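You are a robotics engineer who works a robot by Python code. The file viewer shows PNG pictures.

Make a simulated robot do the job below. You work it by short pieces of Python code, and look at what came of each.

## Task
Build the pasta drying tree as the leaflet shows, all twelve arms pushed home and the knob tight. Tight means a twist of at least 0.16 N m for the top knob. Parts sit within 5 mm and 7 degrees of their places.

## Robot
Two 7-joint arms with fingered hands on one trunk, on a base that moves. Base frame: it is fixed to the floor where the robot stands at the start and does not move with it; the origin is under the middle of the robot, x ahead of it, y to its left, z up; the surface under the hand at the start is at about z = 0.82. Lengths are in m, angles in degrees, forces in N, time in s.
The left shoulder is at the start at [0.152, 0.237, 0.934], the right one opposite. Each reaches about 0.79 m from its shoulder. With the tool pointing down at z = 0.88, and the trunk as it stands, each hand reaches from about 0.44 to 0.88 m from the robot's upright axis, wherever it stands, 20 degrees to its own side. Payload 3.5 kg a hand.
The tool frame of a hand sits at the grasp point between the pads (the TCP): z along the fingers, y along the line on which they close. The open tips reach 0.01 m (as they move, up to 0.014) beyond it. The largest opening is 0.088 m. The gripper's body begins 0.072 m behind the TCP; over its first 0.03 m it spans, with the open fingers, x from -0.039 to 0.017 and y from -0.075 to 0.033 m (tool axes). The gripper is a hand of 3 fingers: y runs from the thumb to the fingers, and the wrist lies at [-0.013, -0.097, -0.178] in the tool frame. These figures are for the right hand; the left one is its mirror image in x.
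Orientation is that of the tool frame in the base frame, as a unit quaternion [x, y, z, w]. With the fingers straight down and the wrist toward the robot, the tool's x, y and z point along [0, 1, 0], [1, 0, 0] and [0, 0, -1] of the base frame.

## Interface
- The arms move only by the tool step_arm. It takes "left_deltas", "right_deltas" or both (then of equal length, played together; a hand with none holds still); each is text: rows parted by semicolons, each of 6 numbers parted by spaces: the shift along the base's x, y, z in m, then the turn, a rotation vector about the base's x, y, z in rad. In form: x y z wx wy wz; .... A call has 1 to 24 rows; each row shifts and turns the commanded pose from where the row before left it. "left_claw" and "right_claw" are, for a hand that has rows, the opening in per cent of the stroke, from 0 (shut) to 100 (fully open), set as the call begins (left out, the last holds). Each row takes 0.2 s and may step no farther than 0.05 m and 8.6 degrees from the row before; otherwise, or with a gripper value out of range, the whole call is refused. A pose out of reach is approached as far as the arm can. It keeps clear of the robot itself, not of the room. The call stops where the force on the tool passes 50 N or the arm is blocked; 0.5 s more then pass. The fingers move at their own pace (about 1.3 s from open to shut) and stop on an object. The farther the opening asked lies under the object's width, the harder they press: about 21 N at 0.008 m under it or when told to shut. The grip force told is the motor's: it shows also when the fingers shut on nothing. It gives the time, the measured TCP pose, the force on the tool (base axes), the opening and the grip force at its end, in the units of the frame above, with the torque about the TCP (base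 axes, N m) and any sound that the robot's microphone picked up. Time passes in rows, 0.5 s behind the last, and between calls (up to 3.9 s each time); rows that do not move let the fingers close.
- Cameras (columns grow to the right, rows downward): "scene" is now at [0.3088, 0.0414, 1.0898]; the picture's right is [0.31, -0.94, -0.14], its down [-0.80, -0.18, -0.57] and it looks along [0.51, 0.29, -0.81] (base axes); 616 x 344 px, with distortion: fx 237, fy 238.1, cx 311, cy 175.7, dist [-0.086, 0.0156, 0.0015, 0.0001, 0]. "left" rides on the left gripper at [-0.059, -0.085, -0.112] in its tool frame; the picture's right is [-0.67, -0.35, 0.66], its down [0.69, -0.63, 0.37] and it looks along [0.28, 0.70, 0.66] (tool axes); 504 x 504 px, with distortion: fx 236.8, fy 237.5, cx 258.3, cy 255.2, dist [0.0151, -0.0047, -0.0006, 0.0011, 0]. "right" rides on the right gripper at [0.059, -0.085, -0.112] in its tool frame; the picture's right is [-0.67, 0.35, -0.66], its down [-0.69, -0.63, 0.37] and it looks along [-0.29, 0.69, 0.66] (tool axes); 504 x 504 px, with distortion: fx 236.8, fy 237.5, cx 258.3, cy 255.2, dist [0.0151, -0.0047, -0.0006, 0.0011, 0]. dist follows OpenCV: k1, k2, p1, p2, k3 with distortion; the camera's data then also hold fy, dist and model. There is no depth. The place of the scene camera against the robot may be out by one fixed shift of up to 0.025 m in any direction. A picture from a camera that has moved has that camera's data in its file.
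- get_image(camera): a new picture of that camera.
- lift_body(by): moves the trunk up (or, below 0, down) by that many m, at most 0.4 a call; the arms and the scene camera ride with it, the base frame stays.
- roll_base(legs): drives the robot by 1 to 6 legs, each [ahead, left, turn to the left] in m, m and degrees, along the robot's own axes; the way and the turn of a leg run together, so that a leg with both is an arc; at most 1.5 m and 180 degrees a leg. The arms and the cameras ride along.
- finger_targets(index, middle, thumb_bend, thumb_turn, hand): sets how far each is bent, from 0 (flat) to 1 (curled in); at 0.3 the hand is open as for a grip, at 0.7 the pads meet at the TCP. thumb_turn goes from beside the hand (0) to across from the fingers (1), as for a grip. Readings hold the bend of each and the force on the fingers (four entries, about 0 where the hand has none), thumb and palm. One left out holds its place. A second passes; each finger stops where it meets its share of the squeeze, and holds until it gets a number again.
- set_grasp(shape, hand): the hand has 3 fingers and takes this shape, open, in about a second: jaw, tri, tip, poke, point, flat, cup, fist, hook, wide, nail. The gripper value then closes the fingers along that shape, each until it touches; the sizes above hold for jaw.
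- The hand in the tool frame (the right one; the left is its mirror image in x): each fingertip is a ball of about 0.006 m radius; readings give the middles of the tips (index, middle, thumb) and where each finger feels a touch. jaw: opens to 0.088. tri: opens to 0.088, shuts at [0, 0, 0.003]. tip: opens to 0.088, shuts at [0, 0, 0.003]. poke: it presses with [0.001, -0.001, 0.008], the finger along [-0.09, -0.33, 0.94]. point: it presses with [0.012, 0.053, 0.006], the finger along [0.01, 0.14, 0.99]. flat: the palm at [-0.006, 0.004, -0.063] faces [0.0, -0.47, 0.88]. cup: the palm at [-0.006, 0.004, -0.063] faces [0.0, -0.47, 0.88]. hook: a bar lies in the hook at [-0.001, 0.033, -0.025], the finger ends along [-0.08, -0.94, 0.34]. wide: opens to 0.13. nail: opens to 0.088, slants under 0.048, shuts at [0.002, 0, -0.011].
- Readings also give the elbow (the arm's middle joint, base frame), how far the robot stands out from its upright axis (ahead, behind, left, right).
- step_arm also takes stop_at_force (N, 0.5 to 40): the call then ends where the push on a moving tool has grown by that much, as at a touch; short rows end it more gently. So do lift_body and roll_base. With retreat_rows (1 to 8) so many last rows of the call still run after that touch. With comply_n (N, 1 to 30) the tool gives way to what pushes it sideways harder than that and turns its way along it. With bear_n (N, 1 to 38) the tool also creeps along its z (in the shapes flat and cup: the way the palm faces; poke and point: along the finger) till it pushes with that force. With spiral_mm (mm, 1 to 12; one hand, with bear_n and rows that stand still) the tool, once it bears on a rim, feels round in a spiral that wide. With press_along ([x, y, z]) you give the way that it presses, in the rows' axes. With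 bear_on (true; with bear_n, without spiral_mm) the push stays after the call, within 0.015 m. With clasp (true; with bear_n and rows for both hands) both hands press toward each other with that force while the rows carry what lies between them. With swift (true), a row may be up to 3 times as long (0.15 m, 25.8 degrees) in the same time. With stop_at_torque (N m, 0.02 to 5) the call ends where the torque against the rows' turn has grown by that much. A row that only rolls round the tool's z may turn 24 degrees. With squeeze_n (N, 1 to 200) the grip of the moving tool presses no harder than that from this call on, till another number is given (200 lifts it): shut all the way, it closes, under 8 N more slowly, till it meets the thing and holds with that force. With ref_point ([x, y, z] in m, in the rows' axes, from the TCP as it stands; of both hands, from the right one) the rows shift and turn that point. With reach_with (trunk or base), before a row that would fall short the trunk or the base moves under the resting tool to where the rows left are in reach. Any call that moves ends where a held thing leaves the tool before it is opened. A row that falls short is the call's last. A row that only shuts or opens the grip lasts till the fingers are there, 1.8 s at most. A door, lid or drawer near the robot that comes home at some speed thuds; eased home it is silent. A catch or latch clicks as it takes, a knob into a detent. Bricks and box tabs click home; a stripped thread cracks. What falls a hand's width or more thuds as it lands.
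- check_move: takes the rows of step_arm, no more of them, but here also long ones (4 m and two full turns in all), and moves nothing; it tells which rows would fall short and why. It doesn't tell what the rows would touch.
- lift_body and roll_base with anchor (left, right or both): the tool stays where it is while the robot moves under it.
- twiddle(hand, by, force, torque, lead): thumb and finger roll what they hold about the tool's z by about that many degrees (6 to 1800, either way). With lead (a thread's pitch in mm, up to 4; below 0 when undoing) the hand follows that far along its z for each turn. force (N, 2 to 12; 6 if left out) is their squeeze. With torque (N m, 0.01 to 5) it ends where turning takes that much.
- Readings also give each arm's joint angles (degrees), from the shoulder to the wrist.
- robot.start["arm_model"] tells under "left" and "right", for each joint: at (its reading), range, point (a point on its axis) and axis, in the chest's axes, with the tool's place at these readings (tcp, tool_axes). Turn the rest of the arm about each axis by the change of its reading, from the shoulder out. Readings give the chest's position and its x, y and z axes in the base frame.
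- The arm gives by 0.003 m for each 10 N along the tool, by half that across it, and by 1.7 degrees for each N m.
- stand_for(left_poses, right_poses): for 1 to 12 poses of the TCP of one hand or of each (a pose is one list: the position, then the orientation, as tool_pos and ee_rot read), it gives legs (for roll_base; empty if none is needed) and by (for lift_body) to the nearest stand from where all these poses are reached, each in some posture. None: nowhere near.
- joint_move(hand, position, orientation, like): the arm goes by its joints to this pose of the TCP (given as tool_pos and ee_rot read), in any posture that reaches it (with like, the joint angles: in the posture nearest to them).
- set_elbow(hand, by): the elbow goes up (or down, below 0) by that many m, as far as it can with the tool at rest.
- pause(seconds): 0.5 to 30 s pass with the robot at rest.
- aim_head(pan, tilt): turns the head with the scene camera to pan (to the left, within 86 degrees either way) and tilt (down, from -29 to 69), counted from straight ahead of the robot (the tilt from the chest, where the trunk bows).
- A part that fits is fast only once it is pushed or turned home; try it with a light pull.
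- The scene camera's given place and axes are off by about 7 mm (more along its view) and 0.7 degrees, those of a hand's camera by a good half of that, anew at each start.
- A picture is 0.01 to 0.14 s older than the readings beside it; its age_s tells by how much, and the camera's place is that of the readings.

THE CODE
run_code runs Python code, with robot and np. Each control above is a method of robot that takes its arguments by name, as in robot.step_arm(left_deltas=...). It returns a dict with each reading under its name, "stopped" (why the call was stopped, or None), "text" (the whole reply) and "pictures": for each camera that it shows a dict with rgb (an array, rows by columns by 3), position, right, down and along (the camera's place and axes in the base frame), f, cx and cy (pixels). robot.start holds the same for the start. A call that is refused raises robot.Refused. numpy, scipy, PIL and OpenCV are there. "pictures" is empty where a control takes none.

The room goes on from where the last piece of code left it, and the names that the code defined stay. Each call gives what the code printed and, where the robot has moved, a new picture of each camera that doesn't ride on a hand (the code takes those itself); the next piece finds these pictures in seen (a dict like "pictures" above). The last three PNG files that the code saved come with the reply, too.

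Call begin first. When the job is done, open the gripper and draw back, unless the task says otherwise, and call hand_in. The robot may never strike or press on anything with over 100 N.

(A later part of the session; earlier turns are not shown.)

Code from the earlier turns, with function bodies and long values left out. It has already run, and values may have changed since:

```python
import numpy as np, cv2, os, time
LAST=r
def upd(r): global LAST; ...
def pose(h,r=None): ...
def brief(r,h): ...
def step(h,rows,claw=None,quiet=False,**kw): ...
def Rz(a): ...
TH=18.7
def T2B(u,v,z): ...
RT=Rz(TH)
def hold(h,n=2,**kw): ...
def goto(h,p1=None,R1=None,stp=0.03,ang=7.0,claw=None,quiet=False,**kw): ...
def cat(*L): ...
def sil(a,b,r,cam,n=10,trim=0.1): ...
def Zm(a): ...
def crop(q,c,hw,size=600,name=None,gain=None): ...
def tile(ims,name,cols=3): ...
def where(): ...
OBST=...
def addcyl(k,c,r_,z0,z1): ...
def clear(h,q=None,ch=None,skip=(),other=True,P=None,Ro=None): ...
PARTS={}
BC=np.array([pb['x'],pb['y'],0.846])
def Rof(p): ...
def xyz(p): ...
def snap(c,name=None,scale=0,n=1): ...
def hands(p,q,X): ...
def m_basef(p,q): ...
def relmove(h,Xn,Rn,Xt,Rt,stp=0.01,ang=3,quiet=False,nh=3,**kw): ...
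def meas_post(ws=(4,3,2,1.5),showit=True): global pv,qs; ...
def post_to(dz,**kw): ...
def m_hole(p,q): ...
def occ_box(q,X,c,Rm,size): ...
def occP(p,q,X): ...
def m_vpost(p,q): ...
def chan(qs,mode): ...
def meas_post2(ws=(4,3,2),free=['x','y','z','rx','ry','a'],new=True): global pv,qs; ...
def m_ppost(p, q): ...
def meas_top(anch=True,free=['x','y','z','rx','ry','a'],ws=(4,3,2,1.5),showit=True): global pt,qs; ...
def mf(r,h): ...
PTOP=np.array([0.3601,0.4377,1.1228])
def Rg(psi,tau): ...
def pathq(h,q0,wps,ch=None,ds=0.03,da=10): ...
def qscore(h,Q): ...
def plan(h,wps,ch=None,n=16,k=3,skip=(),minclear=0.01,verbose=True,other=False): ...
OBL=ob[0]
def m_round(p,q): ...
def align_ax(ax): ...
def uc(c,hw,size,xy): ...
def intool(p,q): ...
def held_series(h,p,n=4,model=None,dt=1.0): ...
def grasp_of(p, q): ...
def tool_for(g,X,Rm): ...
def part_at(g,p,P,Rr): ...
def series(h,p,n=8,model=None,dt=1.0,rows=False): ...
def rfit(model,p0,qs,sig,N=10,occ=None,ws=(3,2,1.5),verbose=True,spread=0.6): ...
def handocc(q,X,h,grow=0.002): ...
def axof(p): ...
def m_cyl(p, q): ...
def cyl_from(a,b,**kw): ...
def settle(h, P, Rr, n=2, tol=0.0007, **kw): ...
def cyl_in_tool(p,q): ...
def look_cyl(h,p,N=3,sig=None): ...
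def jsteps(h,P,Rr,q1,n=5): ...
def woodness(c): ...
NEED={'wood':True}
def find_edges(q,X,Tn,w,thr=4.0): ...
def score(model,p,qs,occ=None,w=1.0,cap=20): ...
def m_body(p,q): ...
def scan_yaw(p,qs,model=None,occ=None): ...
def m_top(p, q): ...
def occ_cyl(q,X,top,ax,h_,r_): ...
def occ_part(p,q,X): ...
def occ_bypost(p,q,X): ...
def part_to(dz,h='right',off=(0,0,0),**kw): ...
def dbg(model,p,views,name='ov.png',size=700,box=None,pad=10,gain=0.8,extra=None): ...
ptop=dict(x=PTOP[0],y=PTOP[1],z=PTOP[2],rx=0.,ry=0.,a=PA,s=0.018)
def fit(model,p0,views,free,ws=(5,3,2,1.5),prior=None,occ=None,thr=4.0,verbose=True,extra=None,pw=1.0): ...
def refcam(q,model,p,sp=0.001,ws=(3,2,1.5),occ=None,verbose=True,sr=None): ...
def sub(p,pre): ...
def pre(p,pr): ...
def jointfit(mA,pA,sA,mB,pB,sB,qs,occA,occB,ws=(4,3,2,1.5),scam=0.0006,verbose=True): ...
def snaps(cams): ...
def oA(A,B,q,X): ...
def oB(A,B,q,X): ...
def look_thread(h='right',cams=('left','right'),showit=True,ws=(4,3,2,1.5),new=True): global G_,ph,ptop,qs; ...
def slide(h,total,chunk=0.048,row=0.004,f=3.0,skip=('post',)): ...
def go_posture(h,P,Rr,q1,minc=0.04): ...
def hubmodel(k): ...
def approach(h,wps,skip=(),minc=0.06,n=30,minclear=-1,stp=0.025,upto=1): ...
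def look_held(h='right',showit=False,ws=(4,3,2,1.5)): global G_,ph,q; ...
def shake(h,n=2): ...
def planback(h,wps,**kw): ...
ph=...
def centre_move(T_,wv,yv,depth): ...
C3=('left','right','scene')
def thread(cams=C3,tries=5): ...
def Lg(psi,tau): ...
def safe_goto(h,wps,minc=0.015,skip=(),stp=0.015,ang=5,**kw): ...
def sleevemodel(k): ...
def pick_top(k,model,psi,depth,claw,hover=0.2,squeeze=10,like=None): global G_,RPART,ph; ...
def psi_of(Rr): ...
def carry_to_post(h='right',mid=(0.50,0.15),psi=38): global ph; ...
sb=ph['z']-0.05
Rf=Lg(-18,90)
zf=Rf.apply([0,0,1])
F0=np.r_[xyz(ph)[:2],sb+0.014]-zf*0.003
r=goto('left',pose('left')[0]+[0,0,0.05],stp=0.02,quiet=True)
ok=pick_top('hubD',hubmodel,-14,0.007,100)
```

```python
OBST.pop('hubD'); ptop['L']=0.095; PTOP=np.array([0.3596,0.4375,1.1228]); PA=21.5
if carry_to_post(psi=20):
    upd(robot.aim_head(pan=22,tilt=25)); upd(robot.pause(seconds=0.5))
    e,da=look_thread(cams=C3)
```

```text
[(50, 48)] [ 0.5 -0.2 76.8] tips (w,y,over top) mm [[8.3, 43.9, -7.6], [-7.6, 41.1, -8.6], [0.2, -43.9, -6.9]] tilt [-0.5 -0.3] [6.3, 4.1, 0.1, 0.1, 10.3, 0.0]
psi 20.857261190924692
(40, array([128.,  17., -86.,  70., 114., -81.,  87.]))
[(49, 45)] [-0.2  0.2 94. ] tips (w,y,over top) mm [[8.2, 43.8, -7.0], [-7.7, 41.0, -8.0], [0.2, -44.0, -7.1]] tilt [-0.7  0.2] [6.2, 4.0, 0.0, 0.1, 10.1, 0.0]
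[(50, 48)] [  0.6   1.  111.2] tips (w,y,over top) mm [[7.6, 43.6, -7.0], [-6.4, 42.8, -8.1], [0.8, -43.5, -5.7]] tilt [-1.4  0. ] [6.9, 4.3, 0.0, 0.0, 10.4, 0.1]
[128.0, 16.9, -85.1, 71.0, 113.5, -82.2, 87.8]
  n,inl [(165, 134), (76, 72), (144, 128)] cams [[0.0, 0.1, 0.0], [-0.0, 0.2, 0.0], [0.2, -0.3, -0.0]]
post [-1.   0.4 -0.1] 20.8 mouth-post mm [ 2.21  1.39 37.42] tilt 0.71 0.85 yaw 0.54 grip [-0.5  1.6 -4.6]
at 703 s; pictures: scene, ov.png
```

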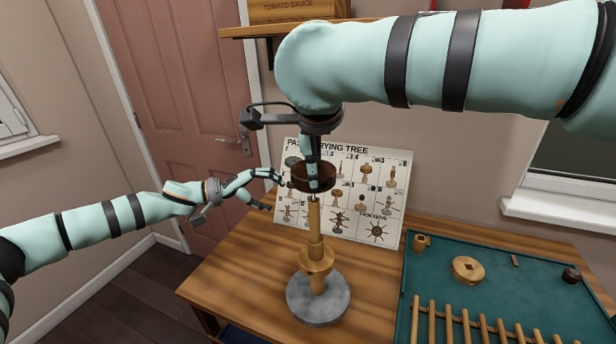

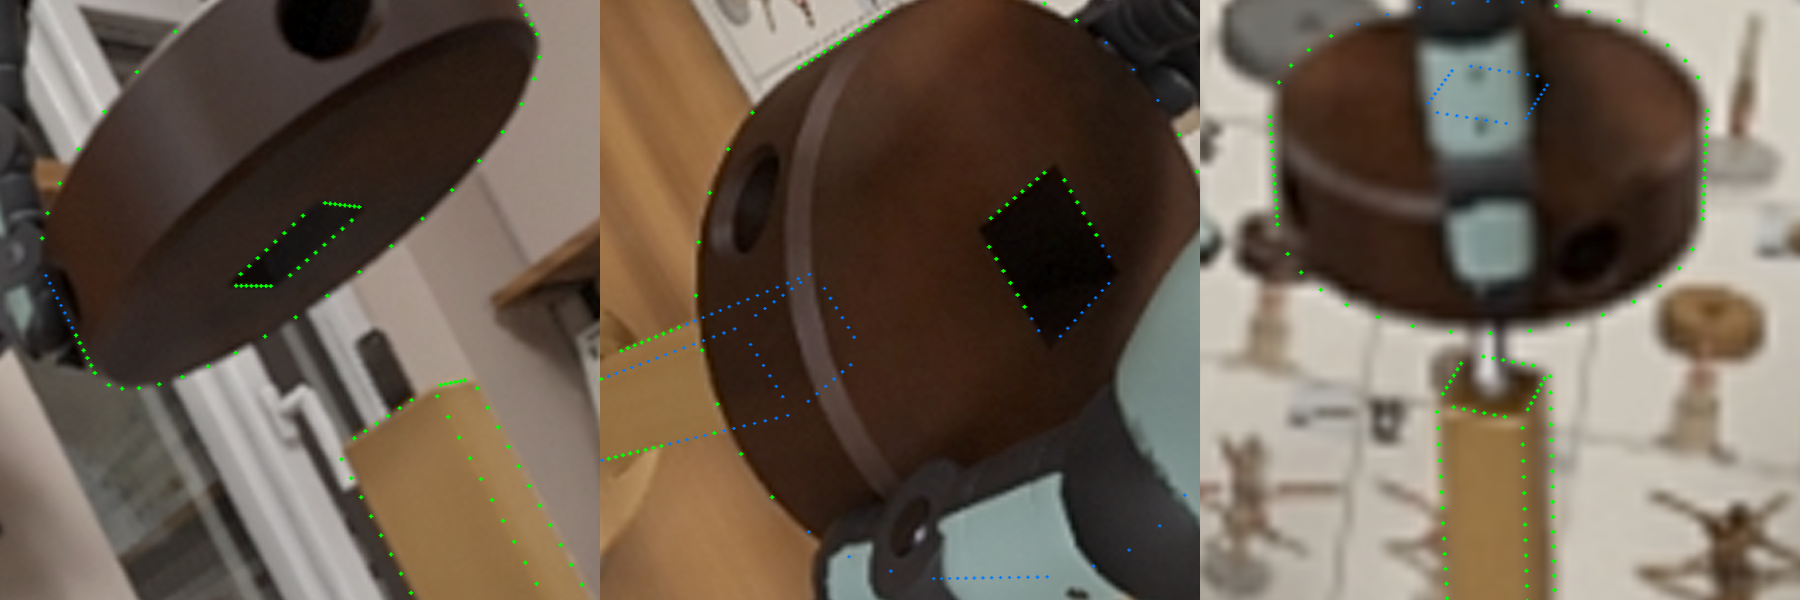

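```python
ok=thread(); print(ok)
if ok:
    r=slide('right',pose('right')[0][2]-(PTOP[2]-0.041),row=0.003,f=2.5); hold('right'); look_held(); hb=ph['z']-0.026; print('hub bottom',hb)
```

```text
n,inl [(159, 123), (68, 64), (108, 93)] cams [[-0.1, 0.1, -0.0], [0.1, 0.1, 0.1], [0.1, -0.3, -0.1]]
post [-1.2  0.3 -0.1] 21.0 mouth-post mm [-2.36 -0.55 17.66] tilt 0.32 0.19 yaw -0.27 grip [-0.5  1.8 -4.6]
  n,inl [(154, 120), (69, 65), (100, 78)] cams [[-0.1, -0.0, -0.2], [0.3, 0.2, 0.3], [0.1, -0.2, -0.1]]
post [-1.5  0.3 -0. ] 21.5 mouth-post mm [0.09 0.78 6.15] tilt 0.95 0.87 yaw -0.54 grip [-0.2  2.3 -5.2]
  n,inl [(138, 103), (67, 62), (93, 84)] cams [[0.1, 0.1, 0.0], [-0.0, 0.1, 0.1], [0.1, -0.3, -0.1]]
post [-1.1  0.4 -0.1] 21.6 mouth-post mm [ 0.67 -1.13  1.46] tilt -0.39 -0.74 yaw -0.11 grip [-0.5  1.9 -4.9]
  n,inl [(146, 105), (60, 57), (94, 79)] cams [[0.0, 0.1, 0.0], [-0.0, 0.2, 0.1], [0.1, -0.3, -0.1]]
post [-1.   0.2 -0. ] 21.2 mouth-post mm [ 0.87 -0.88  2.38] tilt -1.57 -1.06 yaw 0.54 grip [-0.8  1.8 -4.6]
  n,inl [(131, 95), (62, 60), (95, 80)] cams [[0.1, 0.2, 0.1], [0.0, -0.0, 0.0], [0.0, -0.2, -0.1]]
post [-1.1  0.5 -0.1] 21.5 mouth-post mm [0.64 0.79 1.17] tilt -0.12 -0.19 yaw -0.07 grip [-0.9  2.  -4.4]
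  n,inl [(144, 110), (61, 60), (94, 77)] cams [[0.1, 0.2, -0.0], [0.0, -0.1, 0.0], [0.0, -0.2, -0.1]]
post [-1.1  0.5  0.1] 21.4 mouth-post mm [-0.13  0.13  1.96] tilt -0.17 -0.07 yaw -0.23 grip [-0.3  2.2 -4.6]
right pos [0.3557 0.4372 1.1338] F [0.3, -0.4, -0.4] T [0.03, -0.01, -0.02] open 0.0735 gf 10.2 J [124.9, 16.3, -87.9, 76.2, 107.4, -78.5, 92.6] stop None
   >> right_touch: [[0.0066, 0.0406, -0.0032], [-0.0064, 0.0409, 0.0029], [0.0005, -0.0379, 0.0006]] | right joints allow a turn about the tool's z of: [20.0, -90.0]
  n,inl [(113, 83), (55, 53), (82, 77)] cams [[0.1, 0.2, -0.0], [0.1, -0.1, 0.1], [0.0, -0.2, -0.1]]
post [-1.1  0.6 -0. ] 21.4 mouth-post mm [ -0.96   0.29 -10.29] tilt 0.1 -0.44 yaw -0.02 grip [-0.3  1.9 -4.5]
True
  z 1.0884 xy [0.3546 0.4364] F [ 0.55 -0.25 -1.2 ] 0.0749 (0.062, 'stack') [122, 15, -91, 79, 101, -75, 96]
  z 1.0835 xy [0.3551 0.436 ] F [ 0.01  0.35 -0.32] 0.0749 (0.057, 'stack') [121, 15, -91, 79, 100, -75, 97]
[(45, 43)] [  1.1   0.4 111.4] tips (w,y,over top) mm [[8.7, 42.7, -6.8], [-6.8, 43.5, -8.5], [0.5, -42.3, -6.2]] tilt [-2.6 -0.2] [5.9, 4.3, 0.0, 0.0, 10.0, 0.1]
hub bottom 1.0609615102930303
at 717 s; pictures: scene, ov.png
```

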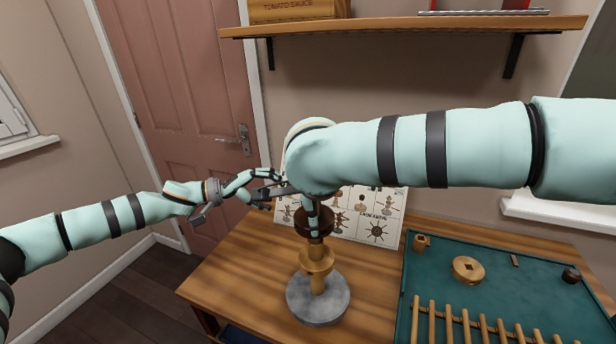

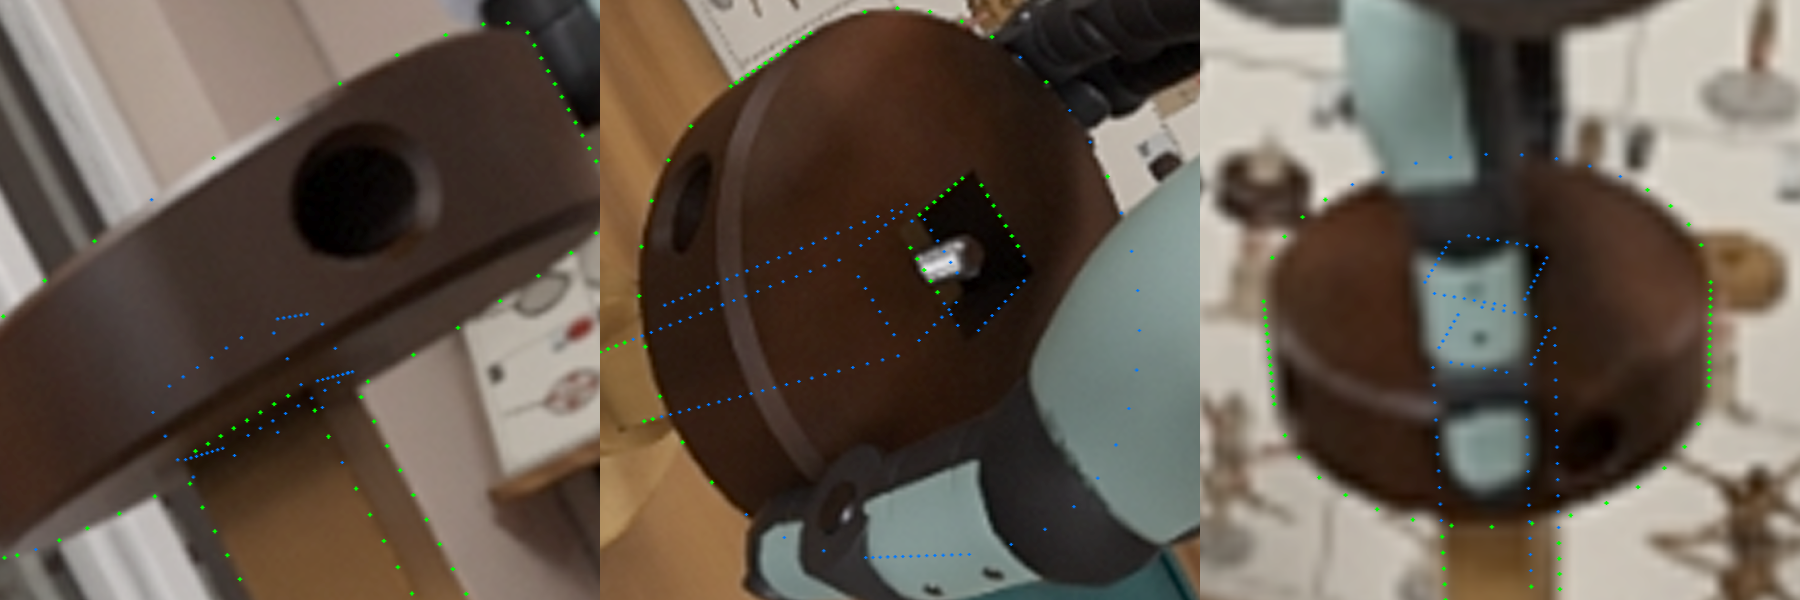

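```python
NEED['wood']=True
def fork_down(hb,seat,psi=-10):
    Rf=Lg(psi,90)*Rz(-3); zf=Rf.apply([0,0,1]); F0=np.r_[PTOP[:2],hb-0.022]+zf*0.008
    if not safe_goto('left',[(F0-zf*0.10,Rf)],minc=0.03): return False
    r=step('left',[np.zeros(6)]*5,claw=60,quiet=True)
    q=settle('left',F0-zf*0.06,Rf,n=1)
    if not safe_goto('left',[(F0,Rf)],minc=0.005,skip=('post','stack'),stp=0.008,stop_at_force=2): return False
    r=step('left',[[0,0,0.002,0,0,0]]*4,stop_at_force=1.5,quiet=True)
    r=step('right',[np.zeros(6)]*6,claw=100,quiet=True); print(r.get('left_touch'))
    r=goto('right',pose('right')[0]+[0,0,0.085],stp=0.012,stop_at_force=3,quiet=True)
    if r['bad']: return False
    r=goto('right',T2B(0.50,0.12,1.19),Rg(20,0),stp=0.02,quiet=True)
    d=pose('left')[0][2]-(seat-0.018); n=int(np.ceil(d/0.003))
    r=step('left',[[0,0,-d/n,0,0,0]]*n+[np.zeros(6)]*2,stop_at_force=3)
    r=step('left',[[0,0,seat-0.02-pose('left')[0][2],0,0,0]]+[np.zeros(6)],claw=70,quiet=True,stop_at_force=3)
    r=goto('left',pose('left')[0]-zf*0.09,stp=0.012,quiet=True,stop_at_force=3); hold('left'); return not r['bad']
ok=fork_down(hb,1.022); print(ok)
qs=snaps(['left','scene']); c=BC+[0,0,0.17]; tile([crop(qs[0],c,150,600),crop(qs[1],c,70,600)],'c.png')
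```

```text
path 38 (0.065, 'other') [47, 80, -65, 88, 4, 56, 134]
settle left [ 1.  -0.5  0.8] [ 0.1 -0.2 -0.2]
path 38 (0.024, 'other') [46, 75, -62, 103, 13, 34, 134]
[[-0.0111, 0.0343, -0.0096], None, [-0.0081, -0.0369, -0.0276]]
left pos [0.3629 0.4284 1.0032] F [-1.2, 0.1, -0.4] T [0.0, 0.02, 0.0] open 0.0523 gf 0.0 J [43.4, 71.2, -62.2, 99.4, 11.6, 36.5, 129.5] stop None
   >> left_mean force: [-0.02, 0.51, 0.13] | right_mean force: [0.01, 0.09, 0.05] | left joints allow a turn about the tool's z of: [110.0, -40.0]
True
at 748 s; pictures: scene, c.png
```

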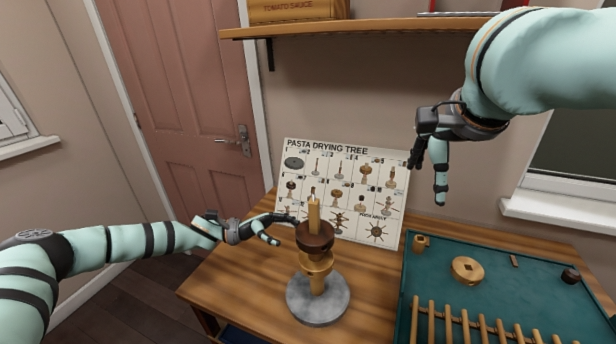

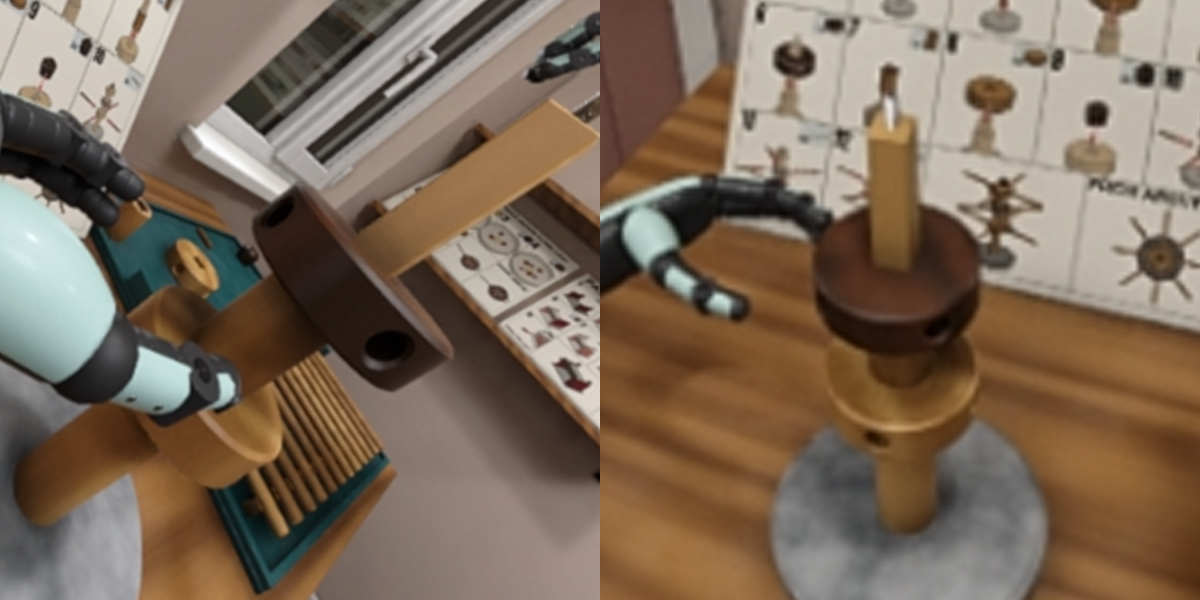

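```python
addcyl('h2',BC,0.041,1.022,1.049)
r=goto('left',pose('left')[0]-zf*0.02+[0,0,0.05],stp=0.02,quiet=True)
print(safe_goto('left',[(OBL[1],OBL[2])],minc=0.03))
r=goto('right',T2B(0.55,0.05,1.17),Rg(20,0),quiet=True)
r=upd(robot.lift_body(by=-0.11,anchor='left')); where(); print(r['stopped'],clear('left',r['left_joint angles']),clear('right',r['right_joint angles']))
upd(robot.aim_head(pan=0,tilt=25))
ok=pick_top('sA',sleevemodel,12,0.011,52,hover=0.14); print(ok)
```

```text
path 36 (0.061, 'h2') [35, 82, -40, 94, 2, 39, 77]
True
robot T [-0.0003  0.1289] head 18.8 trunk [-0.155, 0.299] out [0.617, 0.264, 0.598, 0.439]
None (0.087, 'h2') (0.193, 'post')
straight 34 (0.022, 'leaflet') | options [(34, [110, 35, -73, 54, 99, -79, 56], 0.039), (34, [123, 36, -104, 54, 120, -62, 50], 0.039), (34, [96, 25, -35, 54, 75, -99, 55], 0.039), (31, [92, 10, -1, 53, 48, -110, 45], 0.039)]
no way
False
at 761 s; pictures: scene
```

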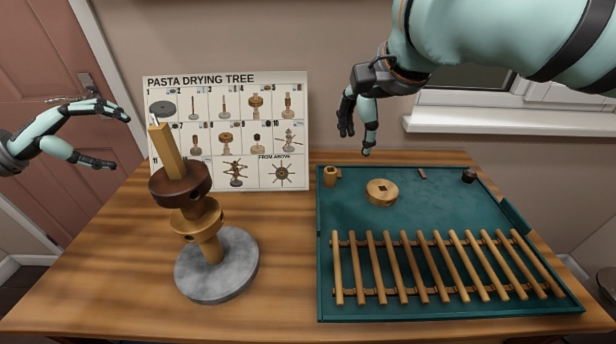

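```python
ph=sleevemodel('sA'); Pk=np.r_[xyz(ph)[:2],0.8687]
print(safe_goto('right',[(Pk+[0,0,0.14]+RT.apply([-0.05,-0.03,0]),Rg(10,0)),(Pk+[0,0,0.14],Rg(10,0))],minc=0.03))
ok=pick_top('sA',sleevemodel,10,0.011,52,hover=0.14); print(ok)
```

```text
path 34 (0.04, 'leaflet') [110, 35, -74, 54, 99, -79, 59]
True
straight 35 (0.023, 'leaflet') | options [(35, [121, 36, -99, 55, 115, -65, 55], 0.038), (35, [111, 35, -75, 55, 100, -79, 59], 0.04), (34, [101, 30, -49, 54, 84, -93, 59], 0.039), (34, [95, 22, -28, 54, 70, -103, 56], 0.036)]
no way
False
at 765 s; pictures: scene
```

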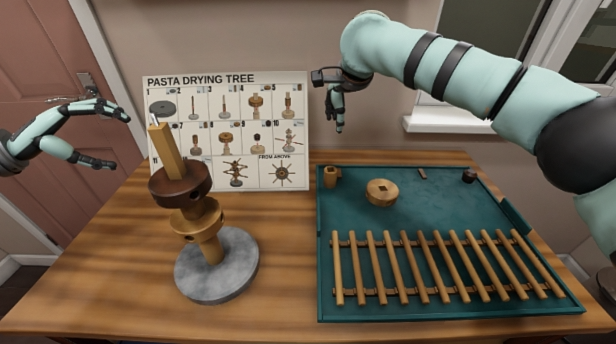

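```python
_approach=approach
def approach(h,wps,**kw):
    P,Rr=pose(h)
    if np.linalg.norm(P-wps[0][0])<0.008 and (Rr*wps[0][1].inv()).magnitude()<0.05: return True
    return _approach(h,wps,**kw)
ok=pick_top('sA',sleevemodel,10,0.011,52,hover=0.14); print(ok)
```

```text
settle right [ 0.2  0.3 -0.4] [-0.  -0.1  0. ]
{'x': 0.6548, 'y': 0.2923, 'z': 0.8766, 'a': 24.9224}
   n,inl [(69, 69)] med [0.11]
tips (w,y,over top) mm [[4.9, 29.1, 18.4], [-9.6, 30.3, 19.0], [-1.5, -29.4, 18.5]] tilt [ 0.1 -0. ] [0.1, 0.1, 0.0, 0.1, 0.0, 0.0]
[-0.001   0.0016 -0.0296] 0.0458
[(53, 53)] [-0.  -0.1 25.3] tips (w,y,over top) mm [[7.2, 27.5, -12.6], [-7.3, 28.7, -12.0], [0.8, -31.0, -12.4]] tilt [ 0.1 -0.2] [0.1, 0.1, 0.1, 0.0, 0.0, 0.1]
[(49, 49)] [-0.1  0.  25.3] tips (w,y,over top) mm [[7.1, 28.9, -13.1], [-7.4, 30.1, -12.5], [0.7, -29.6, -13.0]] tilt [ 0.1 -0.1] [0.1, 0.0, 0.0, 0.0, 0.1, 0.0]
[(50, 50)] [-0.5  0.3 25.4] tips (w,y,over top) mm [[7.0, 20.0, -12.9], [-7.6, 19.3, -13.7], [-0.1, -20.2, -12.5]] tilt [0.3 0.4] [4.9, 4.5, 0.1, 0.0, 9.2, 0.0]
[(51, 51)] [-0.5  0.3 25.5] tips (w,y,over top) mm [[6.9, 20.1, -13.0], [-7.6, 19.4, -13.8], [-0.2, -20.1, -12.5]] tilt [0.3 0.3] [4.8, 4.4, 0.0, 0.0, 9.3, 0.0]
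[(52, 52)] [-0.4  0.2 25.4] tips (w,y,over top) mm [[6.9, 20.1, -13.1], [-8.2, 18.1, -13.5], [-0.2, -20.1, -12.6]] tilt [0.3 0.2] [4.9, 4.6, 0.1, 0.0, 9.1, 0.1]
[(51, 51)] [-0.4  0.2 25.6] tips (w,y,over top) mm [[7.0, 19.8, -13.0], [-8.3, 18.2, -13.5], [-0.3, -20.0, -12.6]] tilt [0.4 0.2] [4.9, 4.5, 0.0, 0.0, 9.1, 0.0]
[(51, 51)] [-0.4  0.2 25.6] tips (w,y,over top) mm [[7.0, 19.8, -13.1], [-8.3, 18.2, -13.6], [-0.3, -20.0, -12.6]] tilt [0.4 0.2] [4.9, 4.5, 0.0, 0.0, 9.1, 0.0]
True
at 784 s; pictures: scene, ov.png
```

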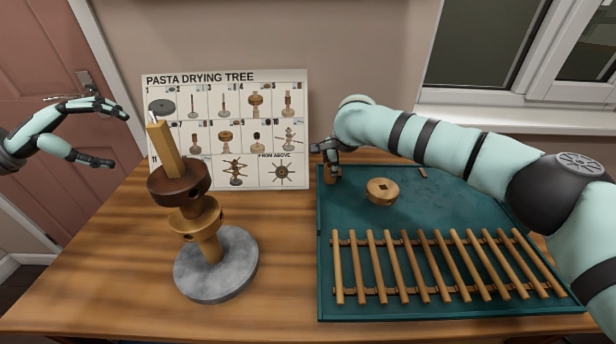

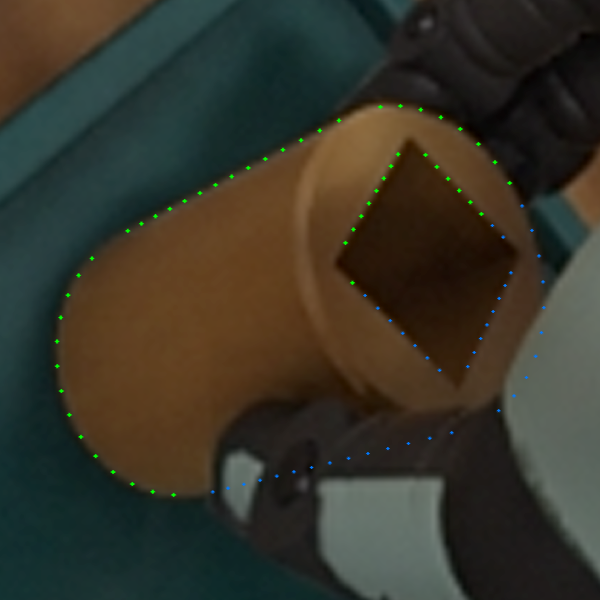

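```python
OBST.pop('sA')
P,Rr=pose('right'); r=goto('right',P+[0,0,0.045],stp=0.01,quiet=True); r=goto('right',T2B(0.61,0.02,0.925),stp=0.01,quiet=True)
r=upd(robot.lift_body(by=0.11,anchor='both')); where(); print(r['stopped'],r['right_joint angles'],r['left_joint angles'])
ptop['L']=0.07
if carry_to_post(psi=10):
    upd(robot.aim_head(pan=22,tilt=25)); upd(robot.pause(seconds=0.5))
    e,da=look_thread(cams=C3)
    if np.linalg.norm(e[:2])<0.006 and abs(da)<5: print(thread())
```

```text
robot T [-0.0003  0.1289] head 18.8 trunk [-0.265, 0.189] out [0.664, 0.264, 0.587, 0.421]
None [84.4, 44.6, -84.7, 84.2, 72.5, -61.3, 78.8] [33.7, 83.1, -38.2, 95.6, 1.4, 37.8, 77.9]
[(54, 54)] [-0.6  0.1 26.1] tips (w,y,over top) mm [[6.3, 19.8, -13.0], [-9.0, 18.2, -13.5], [-1.0, -20.0, -12.7]] tilt [0.5 0.3] [4.9, 4.0, 0.1, 0.0, 8.7, 0.1]
psi 5.435257988703863
(36, array([127.,  13., -79.,  65., 114., -98., 106.]))
[(54, 53)] [ 0.1  0.3 24.2] tips (w,y,over top) mm [[6.1, 19.8, -13.0], [-9.2, 18.2, -13.6], [-1.2, -20.0, -12.7]] tilt [0.5 0.3] [5.1, 4.0, 0.0, 0.0, 8.5, 0.0]
[(51, 51)] [-0.2 -0.2 21.5] tips (w,y,over top) mm [[5.8, 19.9, -13.1], [-9.5, 18.3, -13.7], [-1.5, -19.9, -12.8]] tilt [0.8 0.4] [5.0, 3.8, 0.0, 0.1, 8.5, 0.1]
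[126.3, 13.7, -79.5, 67.1, 112.8, -97.4, 107.2]
  n,inl [(159, 131), (142, 126), (143, 121)] cams [[-0.2, -0.1, 0.1], [0.5, 0.1, 0.2], [-0.0, 0.0, -0.0]]
post [-1.6 -0.5 -0.6] 20.4 mouth-post mm [ 4.31  0.36 35.53] tilt 0.11 -0.43 yaw 0.97 grip [  1.8  -0.4 -10.6]
  n,inl [(152, 128), (117, 112), (139, 122)] cams [[-0.1, -0.0, 0.2], [0.3, 0.2, 0.1], [-0.0, -0.1, -0.1]]
post [-1.4 -0.6 -0.4] 20.3 mouth-post mm [-0.51  0.85 17.5 ] tilt 0.09 0.43 yaw -0.02 grip [  1.7  -0.3 -10.4]
  n,inl [(150, 123), (106, 101), (117, 98)] cams [[-0.2, -0.1, -0.0], [0.4, 0.2, 0.2], [0.0, -0.0, -0.0]]
post [-1.5 -0.6 -0.3] 20.5 mouth-post mm [-0.26 -0.36  6.05] tilt -0.32 0.12 yaw -0.11 grip [  1.7  -0.3 -10.4]
  n,inl [(132, 110), (103, 99), (112, 103)] cams [[-0.1, 0.0, -0.1], [0.3, 0.1, 0.1], [-0.0, -0.1, -0.1]]
post [-1.4 -0.5  0.1] 20.5 mouth-post mm [-0.42  0.04  1.94] tilt -0.19 0.03 yaw 0.0 grip [  1.7  -0.2 -10.3]
  n,inl [(136, 110), (103, 100), (115, 101)] cams [[-0.1, -0.0, -0.1], [0.3, 0.2, 0.2], [0.0, -0.1, -0.1]]
post [-1.4 -0.6  0. ] 20.5 mouth-post mm [0.32 1.14 2.3 ] tilt 0.57 -0.1 yaw 0.05 grip [  1.7  -0.2 -10.4]
  n,inl [(130, 103), (107, 106), (112, 99)] cams [[-0.0, 0.1, -0.0], [0.2, 0.1, 0.1], [-0.0, -0.1, -0.1]]
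post [-1.3 -0.5  0. ] 20.6 mouth-post mm [ 0.29 -0.16  1.76] tilt -0.48 0.26 yaw -0.02 grip [  1.6  -0.  -10.2]
  n,inl [(133, 100), (105, 99), (110, 94)] cams [[-0.1, -0.0, -0.1], [0.3, 0.1, 0.2], [-0.1, -0.0, -0.1]]
post [-1.5 -0.4 -0.1] 20.6 mouth-post mm [-1.06  0.25  1.21] tilt 0.43 -0.07 yaw 0.08 grip [  1.7  -0.1 -10.2]
  n,inl [(130, 102), (106, 102), (114, 103)] cams [[-0.1, -0.0, -0.1], [0.2, 0.2, 0.1], [0.0, -0.1, -0.1]]
post [-1.4 -0.5  0. ] 20.5 mouth-post mm [ 0.36 -0.89  1.65] tilt -0.23 -0.19 yaw 0.16 grip [  1.7  -0.2 -10.3]
right pos [0.3594 0.4345 1.1532] F [0.6, 0.6, -1.2] T [0.01, 0.02, -0.02] open 0.0279 gf 9.9 J [123.5, 13.0, -82.4, 72.0, 108.9, -94.9, 112.3] stop None
   >> right_touch: [[0.0068, 0.0157, 0.0029], [-0.0047, 0.0133, 0.0035], [0.0011, -0.0173, 0.0024]] | right joints allow a turn about the tool's z of: [10.0, -110.0]
  n,inl [(102, 78), (93, 88), (98, 84)] cams [[-0.1, -0.0, -0.0], [0.2, 0.2, 0.1], [-0.0, -0.1, -0.1]]
post [-1.2 -0.6 -0. ] 20.8 mouth-post mm [-0.27 -0.42 -8.94] tilt 0.23 -0.29 yaw -0.2 grip [  1.7  -0.4 -10.4]
True
at 816 s; pictures: scene, ov.png
```

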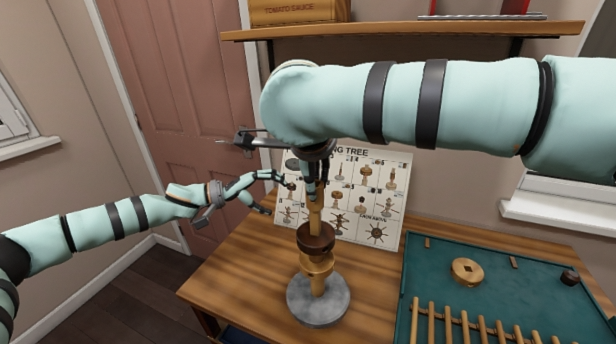

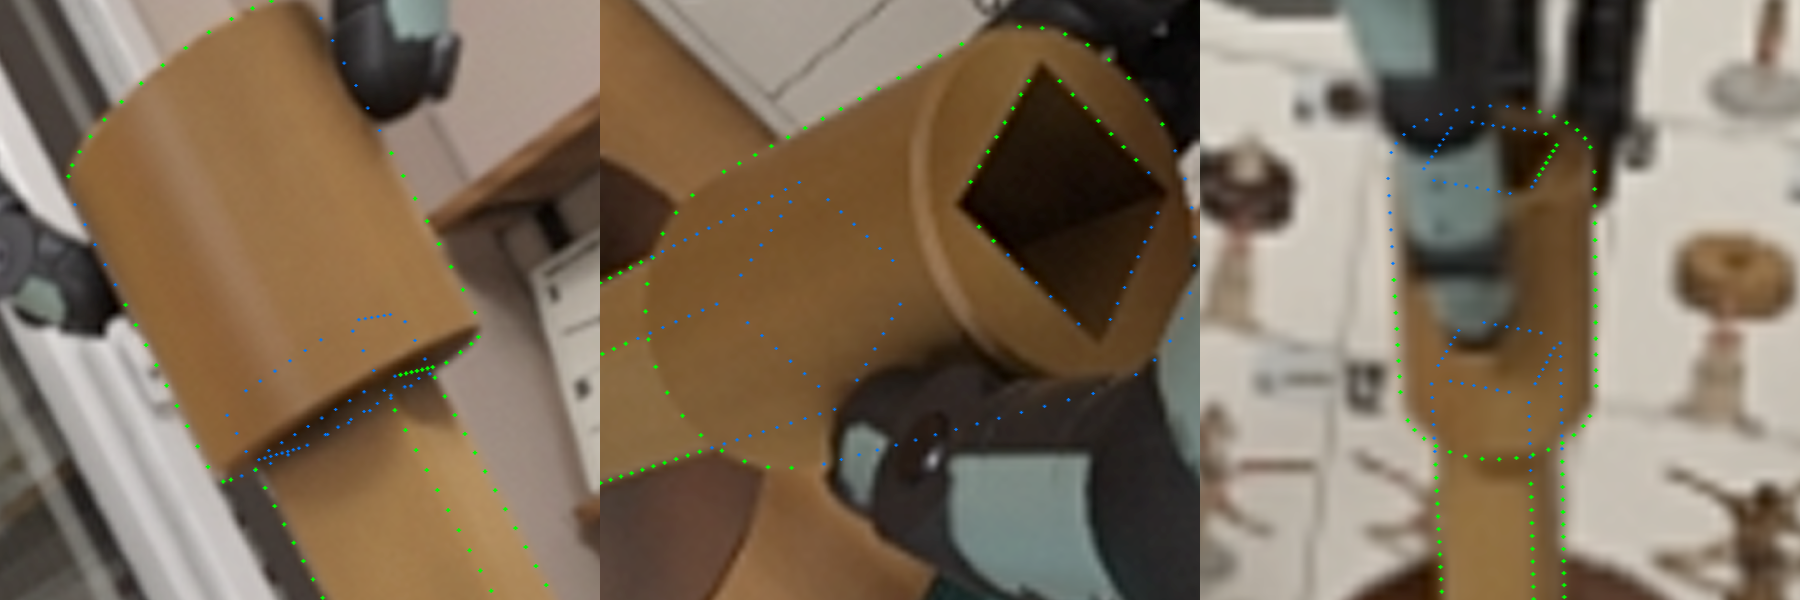

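```python
r=slide('right',pose('right')[0][2]-1.082,row=0.003,f=2.5)
r=step('right',[np.zeros(6)]*4,claw=55,quiet=True)
r=goto('right',pose('right')[0]+[0,0,0.085],stp=0.012,stop_at_force=3,quiet=True)
addcyl('stack',BC,0.018,0.84,1.099)
r=goto('right',T2B(0.52,0.10,1.17),Rg(10,0),stp=0.02,quiet=True)
qs=snaps(['left','scene']); c=BC+[0,0,0.23]; tile([crop(qs[0],c,130,500),crop(qs[1],c,70,500)],'c.png')
upd(robot.aim_head(pan=-5,tilt=30))
print(PARTS['hubB']['a']-TH)
ok=pick_top('hubB',hubmodel,-30,0.0075,100,hover=0.16); print(ok)
```

```text
z 1.1056 xy [0.3589 0.4354] F [-0.31  0.04 -0.14] 0.0273 (0.049, 'h2') [120, 12, -85, 75, 103, -91, 115]
  z 1.0866 xy [0.3594 0.4329] F [-0.1 -0.6  1.1] 0.0273 (0.03, 'h2') [118, 11, -86, 76, 101, -90, 116]
right pos [0.3594 0.4329 1.0866] F [-0.1, -0.6, 1.1] T [0.0, 0.04, -0.02] open 0.0273 gf 9.9 J [117.9, 11.4, -86.3, 75.9, 101.1, -90.0, 116.3] stop stopped in row 9 (right hand): the force on the tool changed by as much as was asked; the commanded pose now lies on the row's line, as far along as the tool got
   >> right_touch: [[0.0071, 0.0166, 0.0027], [-0.0061, 0.0134, 0.0032], [-0.0007, -0.0165, 0.0015]] | right joints allow a turn about the tool's z of: [20.0, -120.0] | stopped in row 9 (right hand): the force on the tool changed by as much as was asked; the commanded pose now lies on the row's line, as far along as the tool got
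8.769113412543415
straight 30 (0.067, 'rack') | options [(30, [95, 41, -89, 65, 89, -83, 105], 0.146), (30, [73, 30, -40, 64, 63, -109, 98], 0.146), (29, [68, 23, -25, 64, 51, -113, 92], 0.135), (29, [109, 38, -117, 64, -113, 66, -112], 0.086)]
right [94.8, 41.3, -88.0, 65.9, 88.8, -84.3, 106.1]
settle right [-1.3  1.4  0.2] [0.  0.4 0.2]
{'x': 0.6527, 'y': 0.1553, 'z': 0.8527, 'a': 27.6972}
   n,inl [(68, 61)] med [0.24]
tips (w,y,over top) mm [[5.8, 52.8, 18.8], [-8.5, 52.5, 18.6], [-2.2, -47.2, 19.9]] tilt [0.1 0.4] [0.1, 0.1, 0.1, 0.0, 0.0, 0.1]
[-0.0023  0.0023 -0.0268] 0.0819
[(62, 58)] [-0.3  0.6 28.5] tips (w,y,over top) mm [[6.4, 49.9, -7.0], [-7.9, 49.6, -7.3], [-1.7, -50.1, -7.0]] tilt [0.4 1. ] [0.1, 0.0, 0.1, 0.0, 0.1, 0.1]
[(58, 53)] [-0.2  0.8 27.8] tips (w,y,over top) mm [[8.2, 49.8, -7.8], [-6.1, 49.5, -8.1], [0.2, -50.2, -7.9]] tilt [0.5 1.1] [0.3, 0.0, 0.1, 0.0, 0.0, 0.0]
[(48, 45)] [-0.3  0.9 27.2] tips (w,y,over top) mm [[9.0, 46.2, -7.2], [-6.1, 42.3, -8.8], [2.0, -43.7, -9.1]] tilt [0.7 1.3] [6.0, 4.4, 0.0, 0.0, 11.3, 0.0]
[(49, 47)] [-1.2  1.7 27.5] tips (w,y,over top) mm [[8.9, 45.8, -6.2], [-7.4, 41.2, -7.6], [1.9, -44.0, -9.0]] tilt [1.6 1.8] [5.5, 4.7, 0.1, 0.0, 10.2, 0.1]
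[(50, 47)] [-2.1  1.7 28.6] tips (w,y,over top) mm [[8.6, 45.9, -6.5], [-5.7, 43.0, -6.4], [0.5, -43.3, -8.2]] tilt [2.5 1.7] [5.9, 5.0, 0.0, 0.0, 10.6, 0.0]
[(49, 43)] [-2.7  2.6 27.3] tips (w,y,over top) mm [[7.3, 45.2, -5.3], [-6.3, 42.0, -7.2], [1.3, -44.0, -7.4]] tilt [3.1 2.3] [7.6, 4.5, 0.0, 0.0, 11.7, 0.0]
[(49, 45)] [-2.9  2.7 27. ] tips (w,y,over top) mm [[7.3, 45.3, -5.3], [-6.3, 42.0, -7.3], [1.3, -43.9, -7.6]] tilt [3.3 2.4] [7.6, 4.5, 0.0, 0.0, 11.7, 0.0]
True
at 860 s; pictures: scene, c.png, ov.png
```

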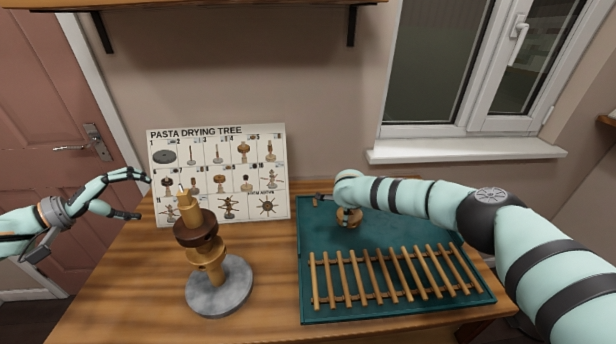

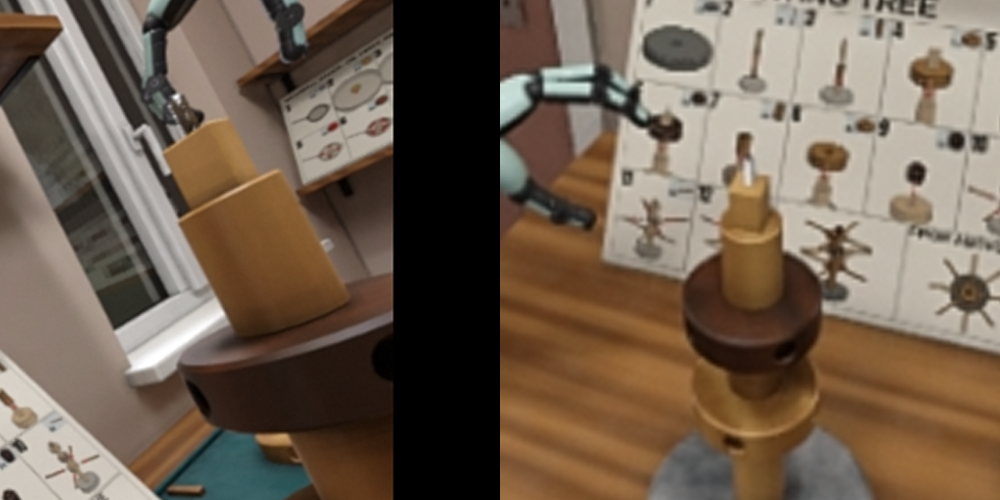

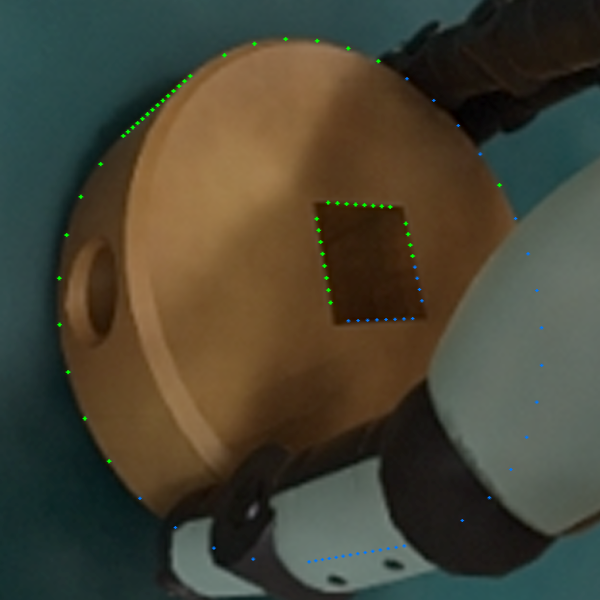

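```python
home=hubmodel('hubB'); home.update(x=ph['x'],y=ph['y'])
r=relmove('right',xyz(ph),Rof(ph),xyz(home)+[0,0,0.003],Zm(ph['a']),stp=0.005,quiet=True)
r=step('right',[[0,0,-0.0015,0,0,0]]*5,stop_at_force=1.5,quiet=True)
r=step('right',[np.zeros(6)]*5,claw=100,quiet=True)
r=goto('right',pose('right')[0]+[0,0,0.03],stp=0.01,quiet=True)
upd(robot.set_grasp(shape='wide',hand='right')); upd(robot.set_grasp(shape='tri',hand='right')); r=step('right',[np.zeros(6)]*5,claw=100,quiet=True); print(r['right_opening'],r['right_bend'],r['right_fingertips'])
PARTS['hubB'].update(x=home['x'],y=home['y'],a=ph['a'])
ok=pick_top('hubB',hubmodel,-20,0.0095,100,hover=0.06); print(ok)
```

```text
0.0815 [0.3, 0.3, 0.36, 0.97] [[0.0074, 0.0506, 0.002], [-0.0073, 0.0501, 0.0032], [0.0006, -0.0502, 0.0012]]
straight 33 (0.063, 'rack') | options [(33, [84, 38, -87, 62, 75, -68, 95], 0.02), (33, [67, 31, -50, 61, 56, -85, 86], 0.02), (33, [62, 25, -36, 61, 47, -90, 80], 0.02), (27, [56, 4, 4, 60, 14, -92, 57], 0.02)]
right [84.9, 39.3, -90.0, 64.8, 75.4, -67.7, 97.9]
settle right [ 1.3 -0.1 -1.2] [-0.  -0.1  0.2]
{'x': 0.652, 'y': 0.1563, 'z': 0.8527, 'a': 27.233}
   n,inl [(66, 59)] med [0.24]
tips (w,y,over top) mm [[8.9, 50.1, 20.0], [-5.8, 49.6, 18.8], [2.1, -50.7, 21.0]] tilt [ 0.  -0.1] [0.1, 0.0, 0.0, 0.1, 0.0, 0.0]
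[ 0.0004 -0.0018 -0.0297] 0.0815
[(58, 51)] [-0.5  0.4 27.9] tips (w,y,over top) mm [[5.7, 50.6, -8.2], [-9.0, 50.1, -9.6], [-1.1, -50.2, -8.0]] tilt [0.5 0.3] [0.6, 0.0, 0.0, 0.1, 0.0, 0.0]
[(58, 55)] [-0.5  0.7 27.8] tips (w,y,over top) mm [[6.8, 50.7, -7.7], [-7.9, 50.2, -9.1], [-0.0, -50.1, -7.9]] tilt [0.5 0.5] [0.3, 0.0, 0.1, 0.1, 0.0, 0.0]
[(54, 51)] [-0.3  0.7 27.8] tips (w,y,over top) mm [[7.5, 43.9, -8.4], [-8.5, 42.9, -9.1], [-0.6, -44.2, -9.4]] tilt [0.3 0.6] [6.1, 4.8, 0.1, 0.1, 10.9, 0.0]
[(48, 42)] [-0.8  0.7 27.2] tips (w,y,over top) mm [[7.6, 43.8, -8.0], [-8.4, 42.8, -9.0], [-0.5, -44.3, -9.0]] tilt [0.8 0.5] [6.2, 5.0, 0.0, 0.1, 10.9, 0.0]
[(51, 46)] [-0.3  1.4 28.1] tips (w,y,over top) mm [[8.3, 45.0, -7.3], [-8.0, 42.4, -9.0], [-1.2, -43.6, -8.8]] tilt [0.3 1.2] [5.7, 5.1, 0.0, 0.1, 10.6, 0.0]
[(55, 48)] [-1.   1.3 28. ] tips (w,y,over top) mm [[8.2, 45.1, -7.1], [-8.1, 42.4, -9.0], [-0.9, -44.0, -8.8]] tilt [0.9 1.1] [5.9, 5.4, 0.1, 0.0, 11.0, 0.0]
[(55, 48)] [-1.   1.2 28. ] tips (w,y,over top) mm [[8.1, 45.1, -7.3], [-8.1, 42.4, -9.2], [-0.9, -44.0, -8.8]] tilt [1. 1.] [5.9, 5.4, 0.1, 0.0, 11.0, 0.0]
True
at 890 s; pictures: scene, ov.png
```

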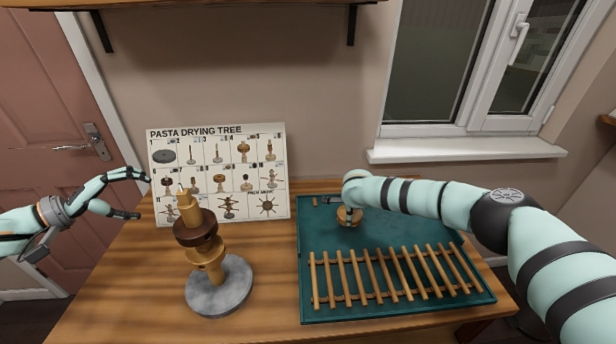

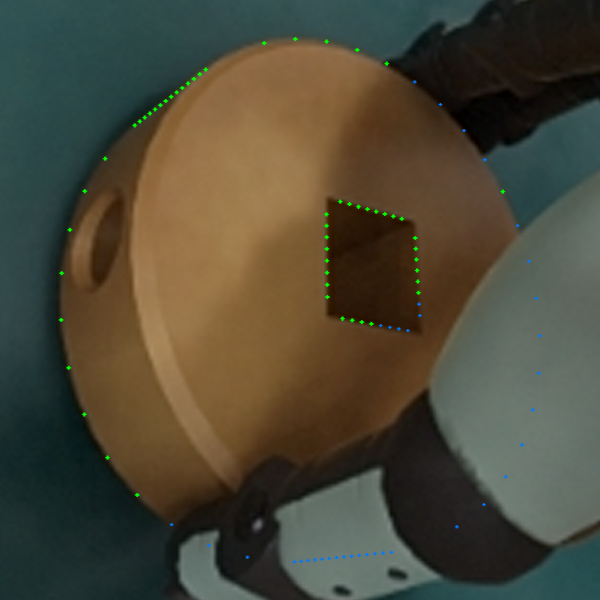

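```python
OBST.pop('hubB'); ptop['L']=0.024; PTOP=np.array([0.3586,0.4370,1.1228]); PA=20.8
_m_top=m_top
def m_top(p,q):
    a=_m_top(p,q); c=np.array([p['x'],p['y'],1.0975]); return cat(a,sil(c,c-[0,0,0.048],0.017,q['position'],14,0.06))
if carry_to_post(psi=60):
    upd(robot.aim_head(pan=22,tilt=25)); upd(robot.pause(seconds=0.5))
    e,da=look_thread(cams=C3)
    if np.linalg.norm(e[:2])<0.006 and abs(da)<5: ok=thread(); print(ok)
```

```text
[(53, 50)] [-1.4  1.9 27.5] tips (w,y,over top) mm [[6.6, 47.2, -7.1], [-7.9, 42.5, -8.3], [-0.6, -44.0, -9.1]] tilt [1.4 1.8] [6.5, 5.1, 0.1, 0.1, 10.9, 0.0]
psi 63.15267888476601
(39, array([113.,  22., -72.,  70., 119., -69.,  31.]))
[(50, 47)] [-0.5  0.  68.9] tips (w,y,over top) mm [[6.7, 47.2, -6.9], [-7.8, 42.4, -8.2], [-0.6, -44.0, -9.2]] tilt [1.8 1.9] [6.4, 5.0, 0.0, 0.0, 10.8, 0.0]
[(49, 37)] [  0.9   1.7 110.3] tips (w,y,over top) mm [[6.6, 43.9, -7.9], [-8.2, 42.8, -8.5], [0.1, -43.8, -10.7]] tilt [-0.3  1.5] [4.4, 5.5, 0.0, 0.0, 9.8, 0.0]
[112.9, 22.3, -71.5, 72.2, 117.1, -70.4, 32.8]
  n,inl [(184, 145), (67, 66), (174, 151)] cams [[-0.2, -0.0, -0.1], [0.0, 0.3, 0.3], [0.0, -0.2, -0.1]]
post [ 0.9 -0.9 -0.3] 20.1 mouth-post mm [-0.5  -1.29 33.58] tilt 0.89 1.53 yaw 0.45 grip [ 0.4  2.1 -6.4]
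  n,inl [(176, 151), (61, 56), (111, 99)] cams [[-0.1, 0.1, 0.1], [-0.1, 0.2, 0.2], [0.0, -0.1, -0.1]]
post [ 1.  -0.9 -0.2] 21.1 mouth-post mm [-1.08  1.44 17.89] tilt 0.5 0.45 yaw -0.43 grip [ 0.4  2.2 -6.2]
  n,inl [(175, 153), (52, 49), (84, 77)] cams [[-0.1, 0.1, 0.1], [0.0, 0.1, 0.1], [-0.1, -0.0, -0.1]]
post [ 1.  -0.8 -0.3] 21.2 mouth-post mm [-0.08  0.75  5.53] tilt -0.06 0.27 yaw -0.68 grip [ 0.4  2.1 -6.3]
  n,inl [(151, 124), (50, 46), (77, 73)] cams [[-0.0, 0.1, 0.0], [-0.1, 0.0, 0.1], [-0.0, -0.0, -0.0]]
post [ 1.  -0.7 -0.1] 21.1 mouth-post mm [ 1.09 -0.51  1.61] tilt 0.04 -0.21 yaw -0.03 grip [ 0.4  2.1 -6.2]
  n,inl [(134, 115), (51, 48), (78, 70)] cams [[-0.1, 0.1, -0.0], [0.0, 0.1, 0.1], [-0.0, -0.1, -0.1]]
post [ 1.  -0.8 -0. ] 21.1 mouth-post mm [0.15 0.14 1.14] tilt 0.13 -0.24 yaw 0.76 grip [ 0.3  2.3 -6. ]
  n,inl [(160, 137), (50, 44), (79, 77)] cams [[-0.0, 0.1, 0.0], [-0.1, -0.0, 0.1], [-0.1, -0.0, -0.1]]
post [ 1.  -0.6 -0.1] 21.1 mouth-post mm [-0.81  0.55  2.31] tilt -0.02 0.55 yaw -0.4 grip [ 0.5  2.  -6.4]
  n,inl [(159, 138), (56, 52), (87, 79)] cams [[-0.1, 0.1, 0.1], [0.0, -0.0, 0.1], [-0.1, -0.0, -0.1]]
post [ 1.  -0.7 -0.2] 20.9 mouth-post mm [0.48 0.38 2.28] tilt -0.34 -0.07 yaw 0.22 grip [ 0.5  2.  -6.4]
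  n,inl [(155, 130), (52, 47), (76, 72)] cams [[-0.1, 0.1, 0.0], [0.0, 0.0, 0.1], [-0.1, -0.0, -0.1]]
post [ 1.  -0.7 -0.1] 21.2 mouth-post mm [-0.87  0.26  1.44] tilt 0.52 -0.09 yaw -0.08 grip [ 0.4  2.1 -6.3]
right pos [0.36   0.4323 1.1336] F [0.6, 0.1, -0.9] T [-0.03, 0.01, -0.01] open 0.0738 gf 10.0 J [111.6, 22.3, -76.1, 76.4, 111.6, -65.1, 34.0] stop None
   >> right_touch: [[0.0074, 0.0422, -0.0059], [-0.0062, 0.0414, 0.0032], [0.0004, -0.0362, 0.0002]] | right joints allow a turn about the tool's z of: [60.0, -60.0]
  n,inl [(110, 84), (53, 45), (62, 59)] cams [[0.0, 0.0, -0.0], [0.0, 0.1, 0.1], [-0.1, -0.0, -0.1]]
post [ 0.4 -1.1 -0. ] 22.0 mouth-post mm [-0.09 -0.7  -9.44] tilt 0.77 -0.06 yaw -0.85 grip [ 0.2  2.2 -6.1]
True
at 916 s; pictures: scene, ov.png
```

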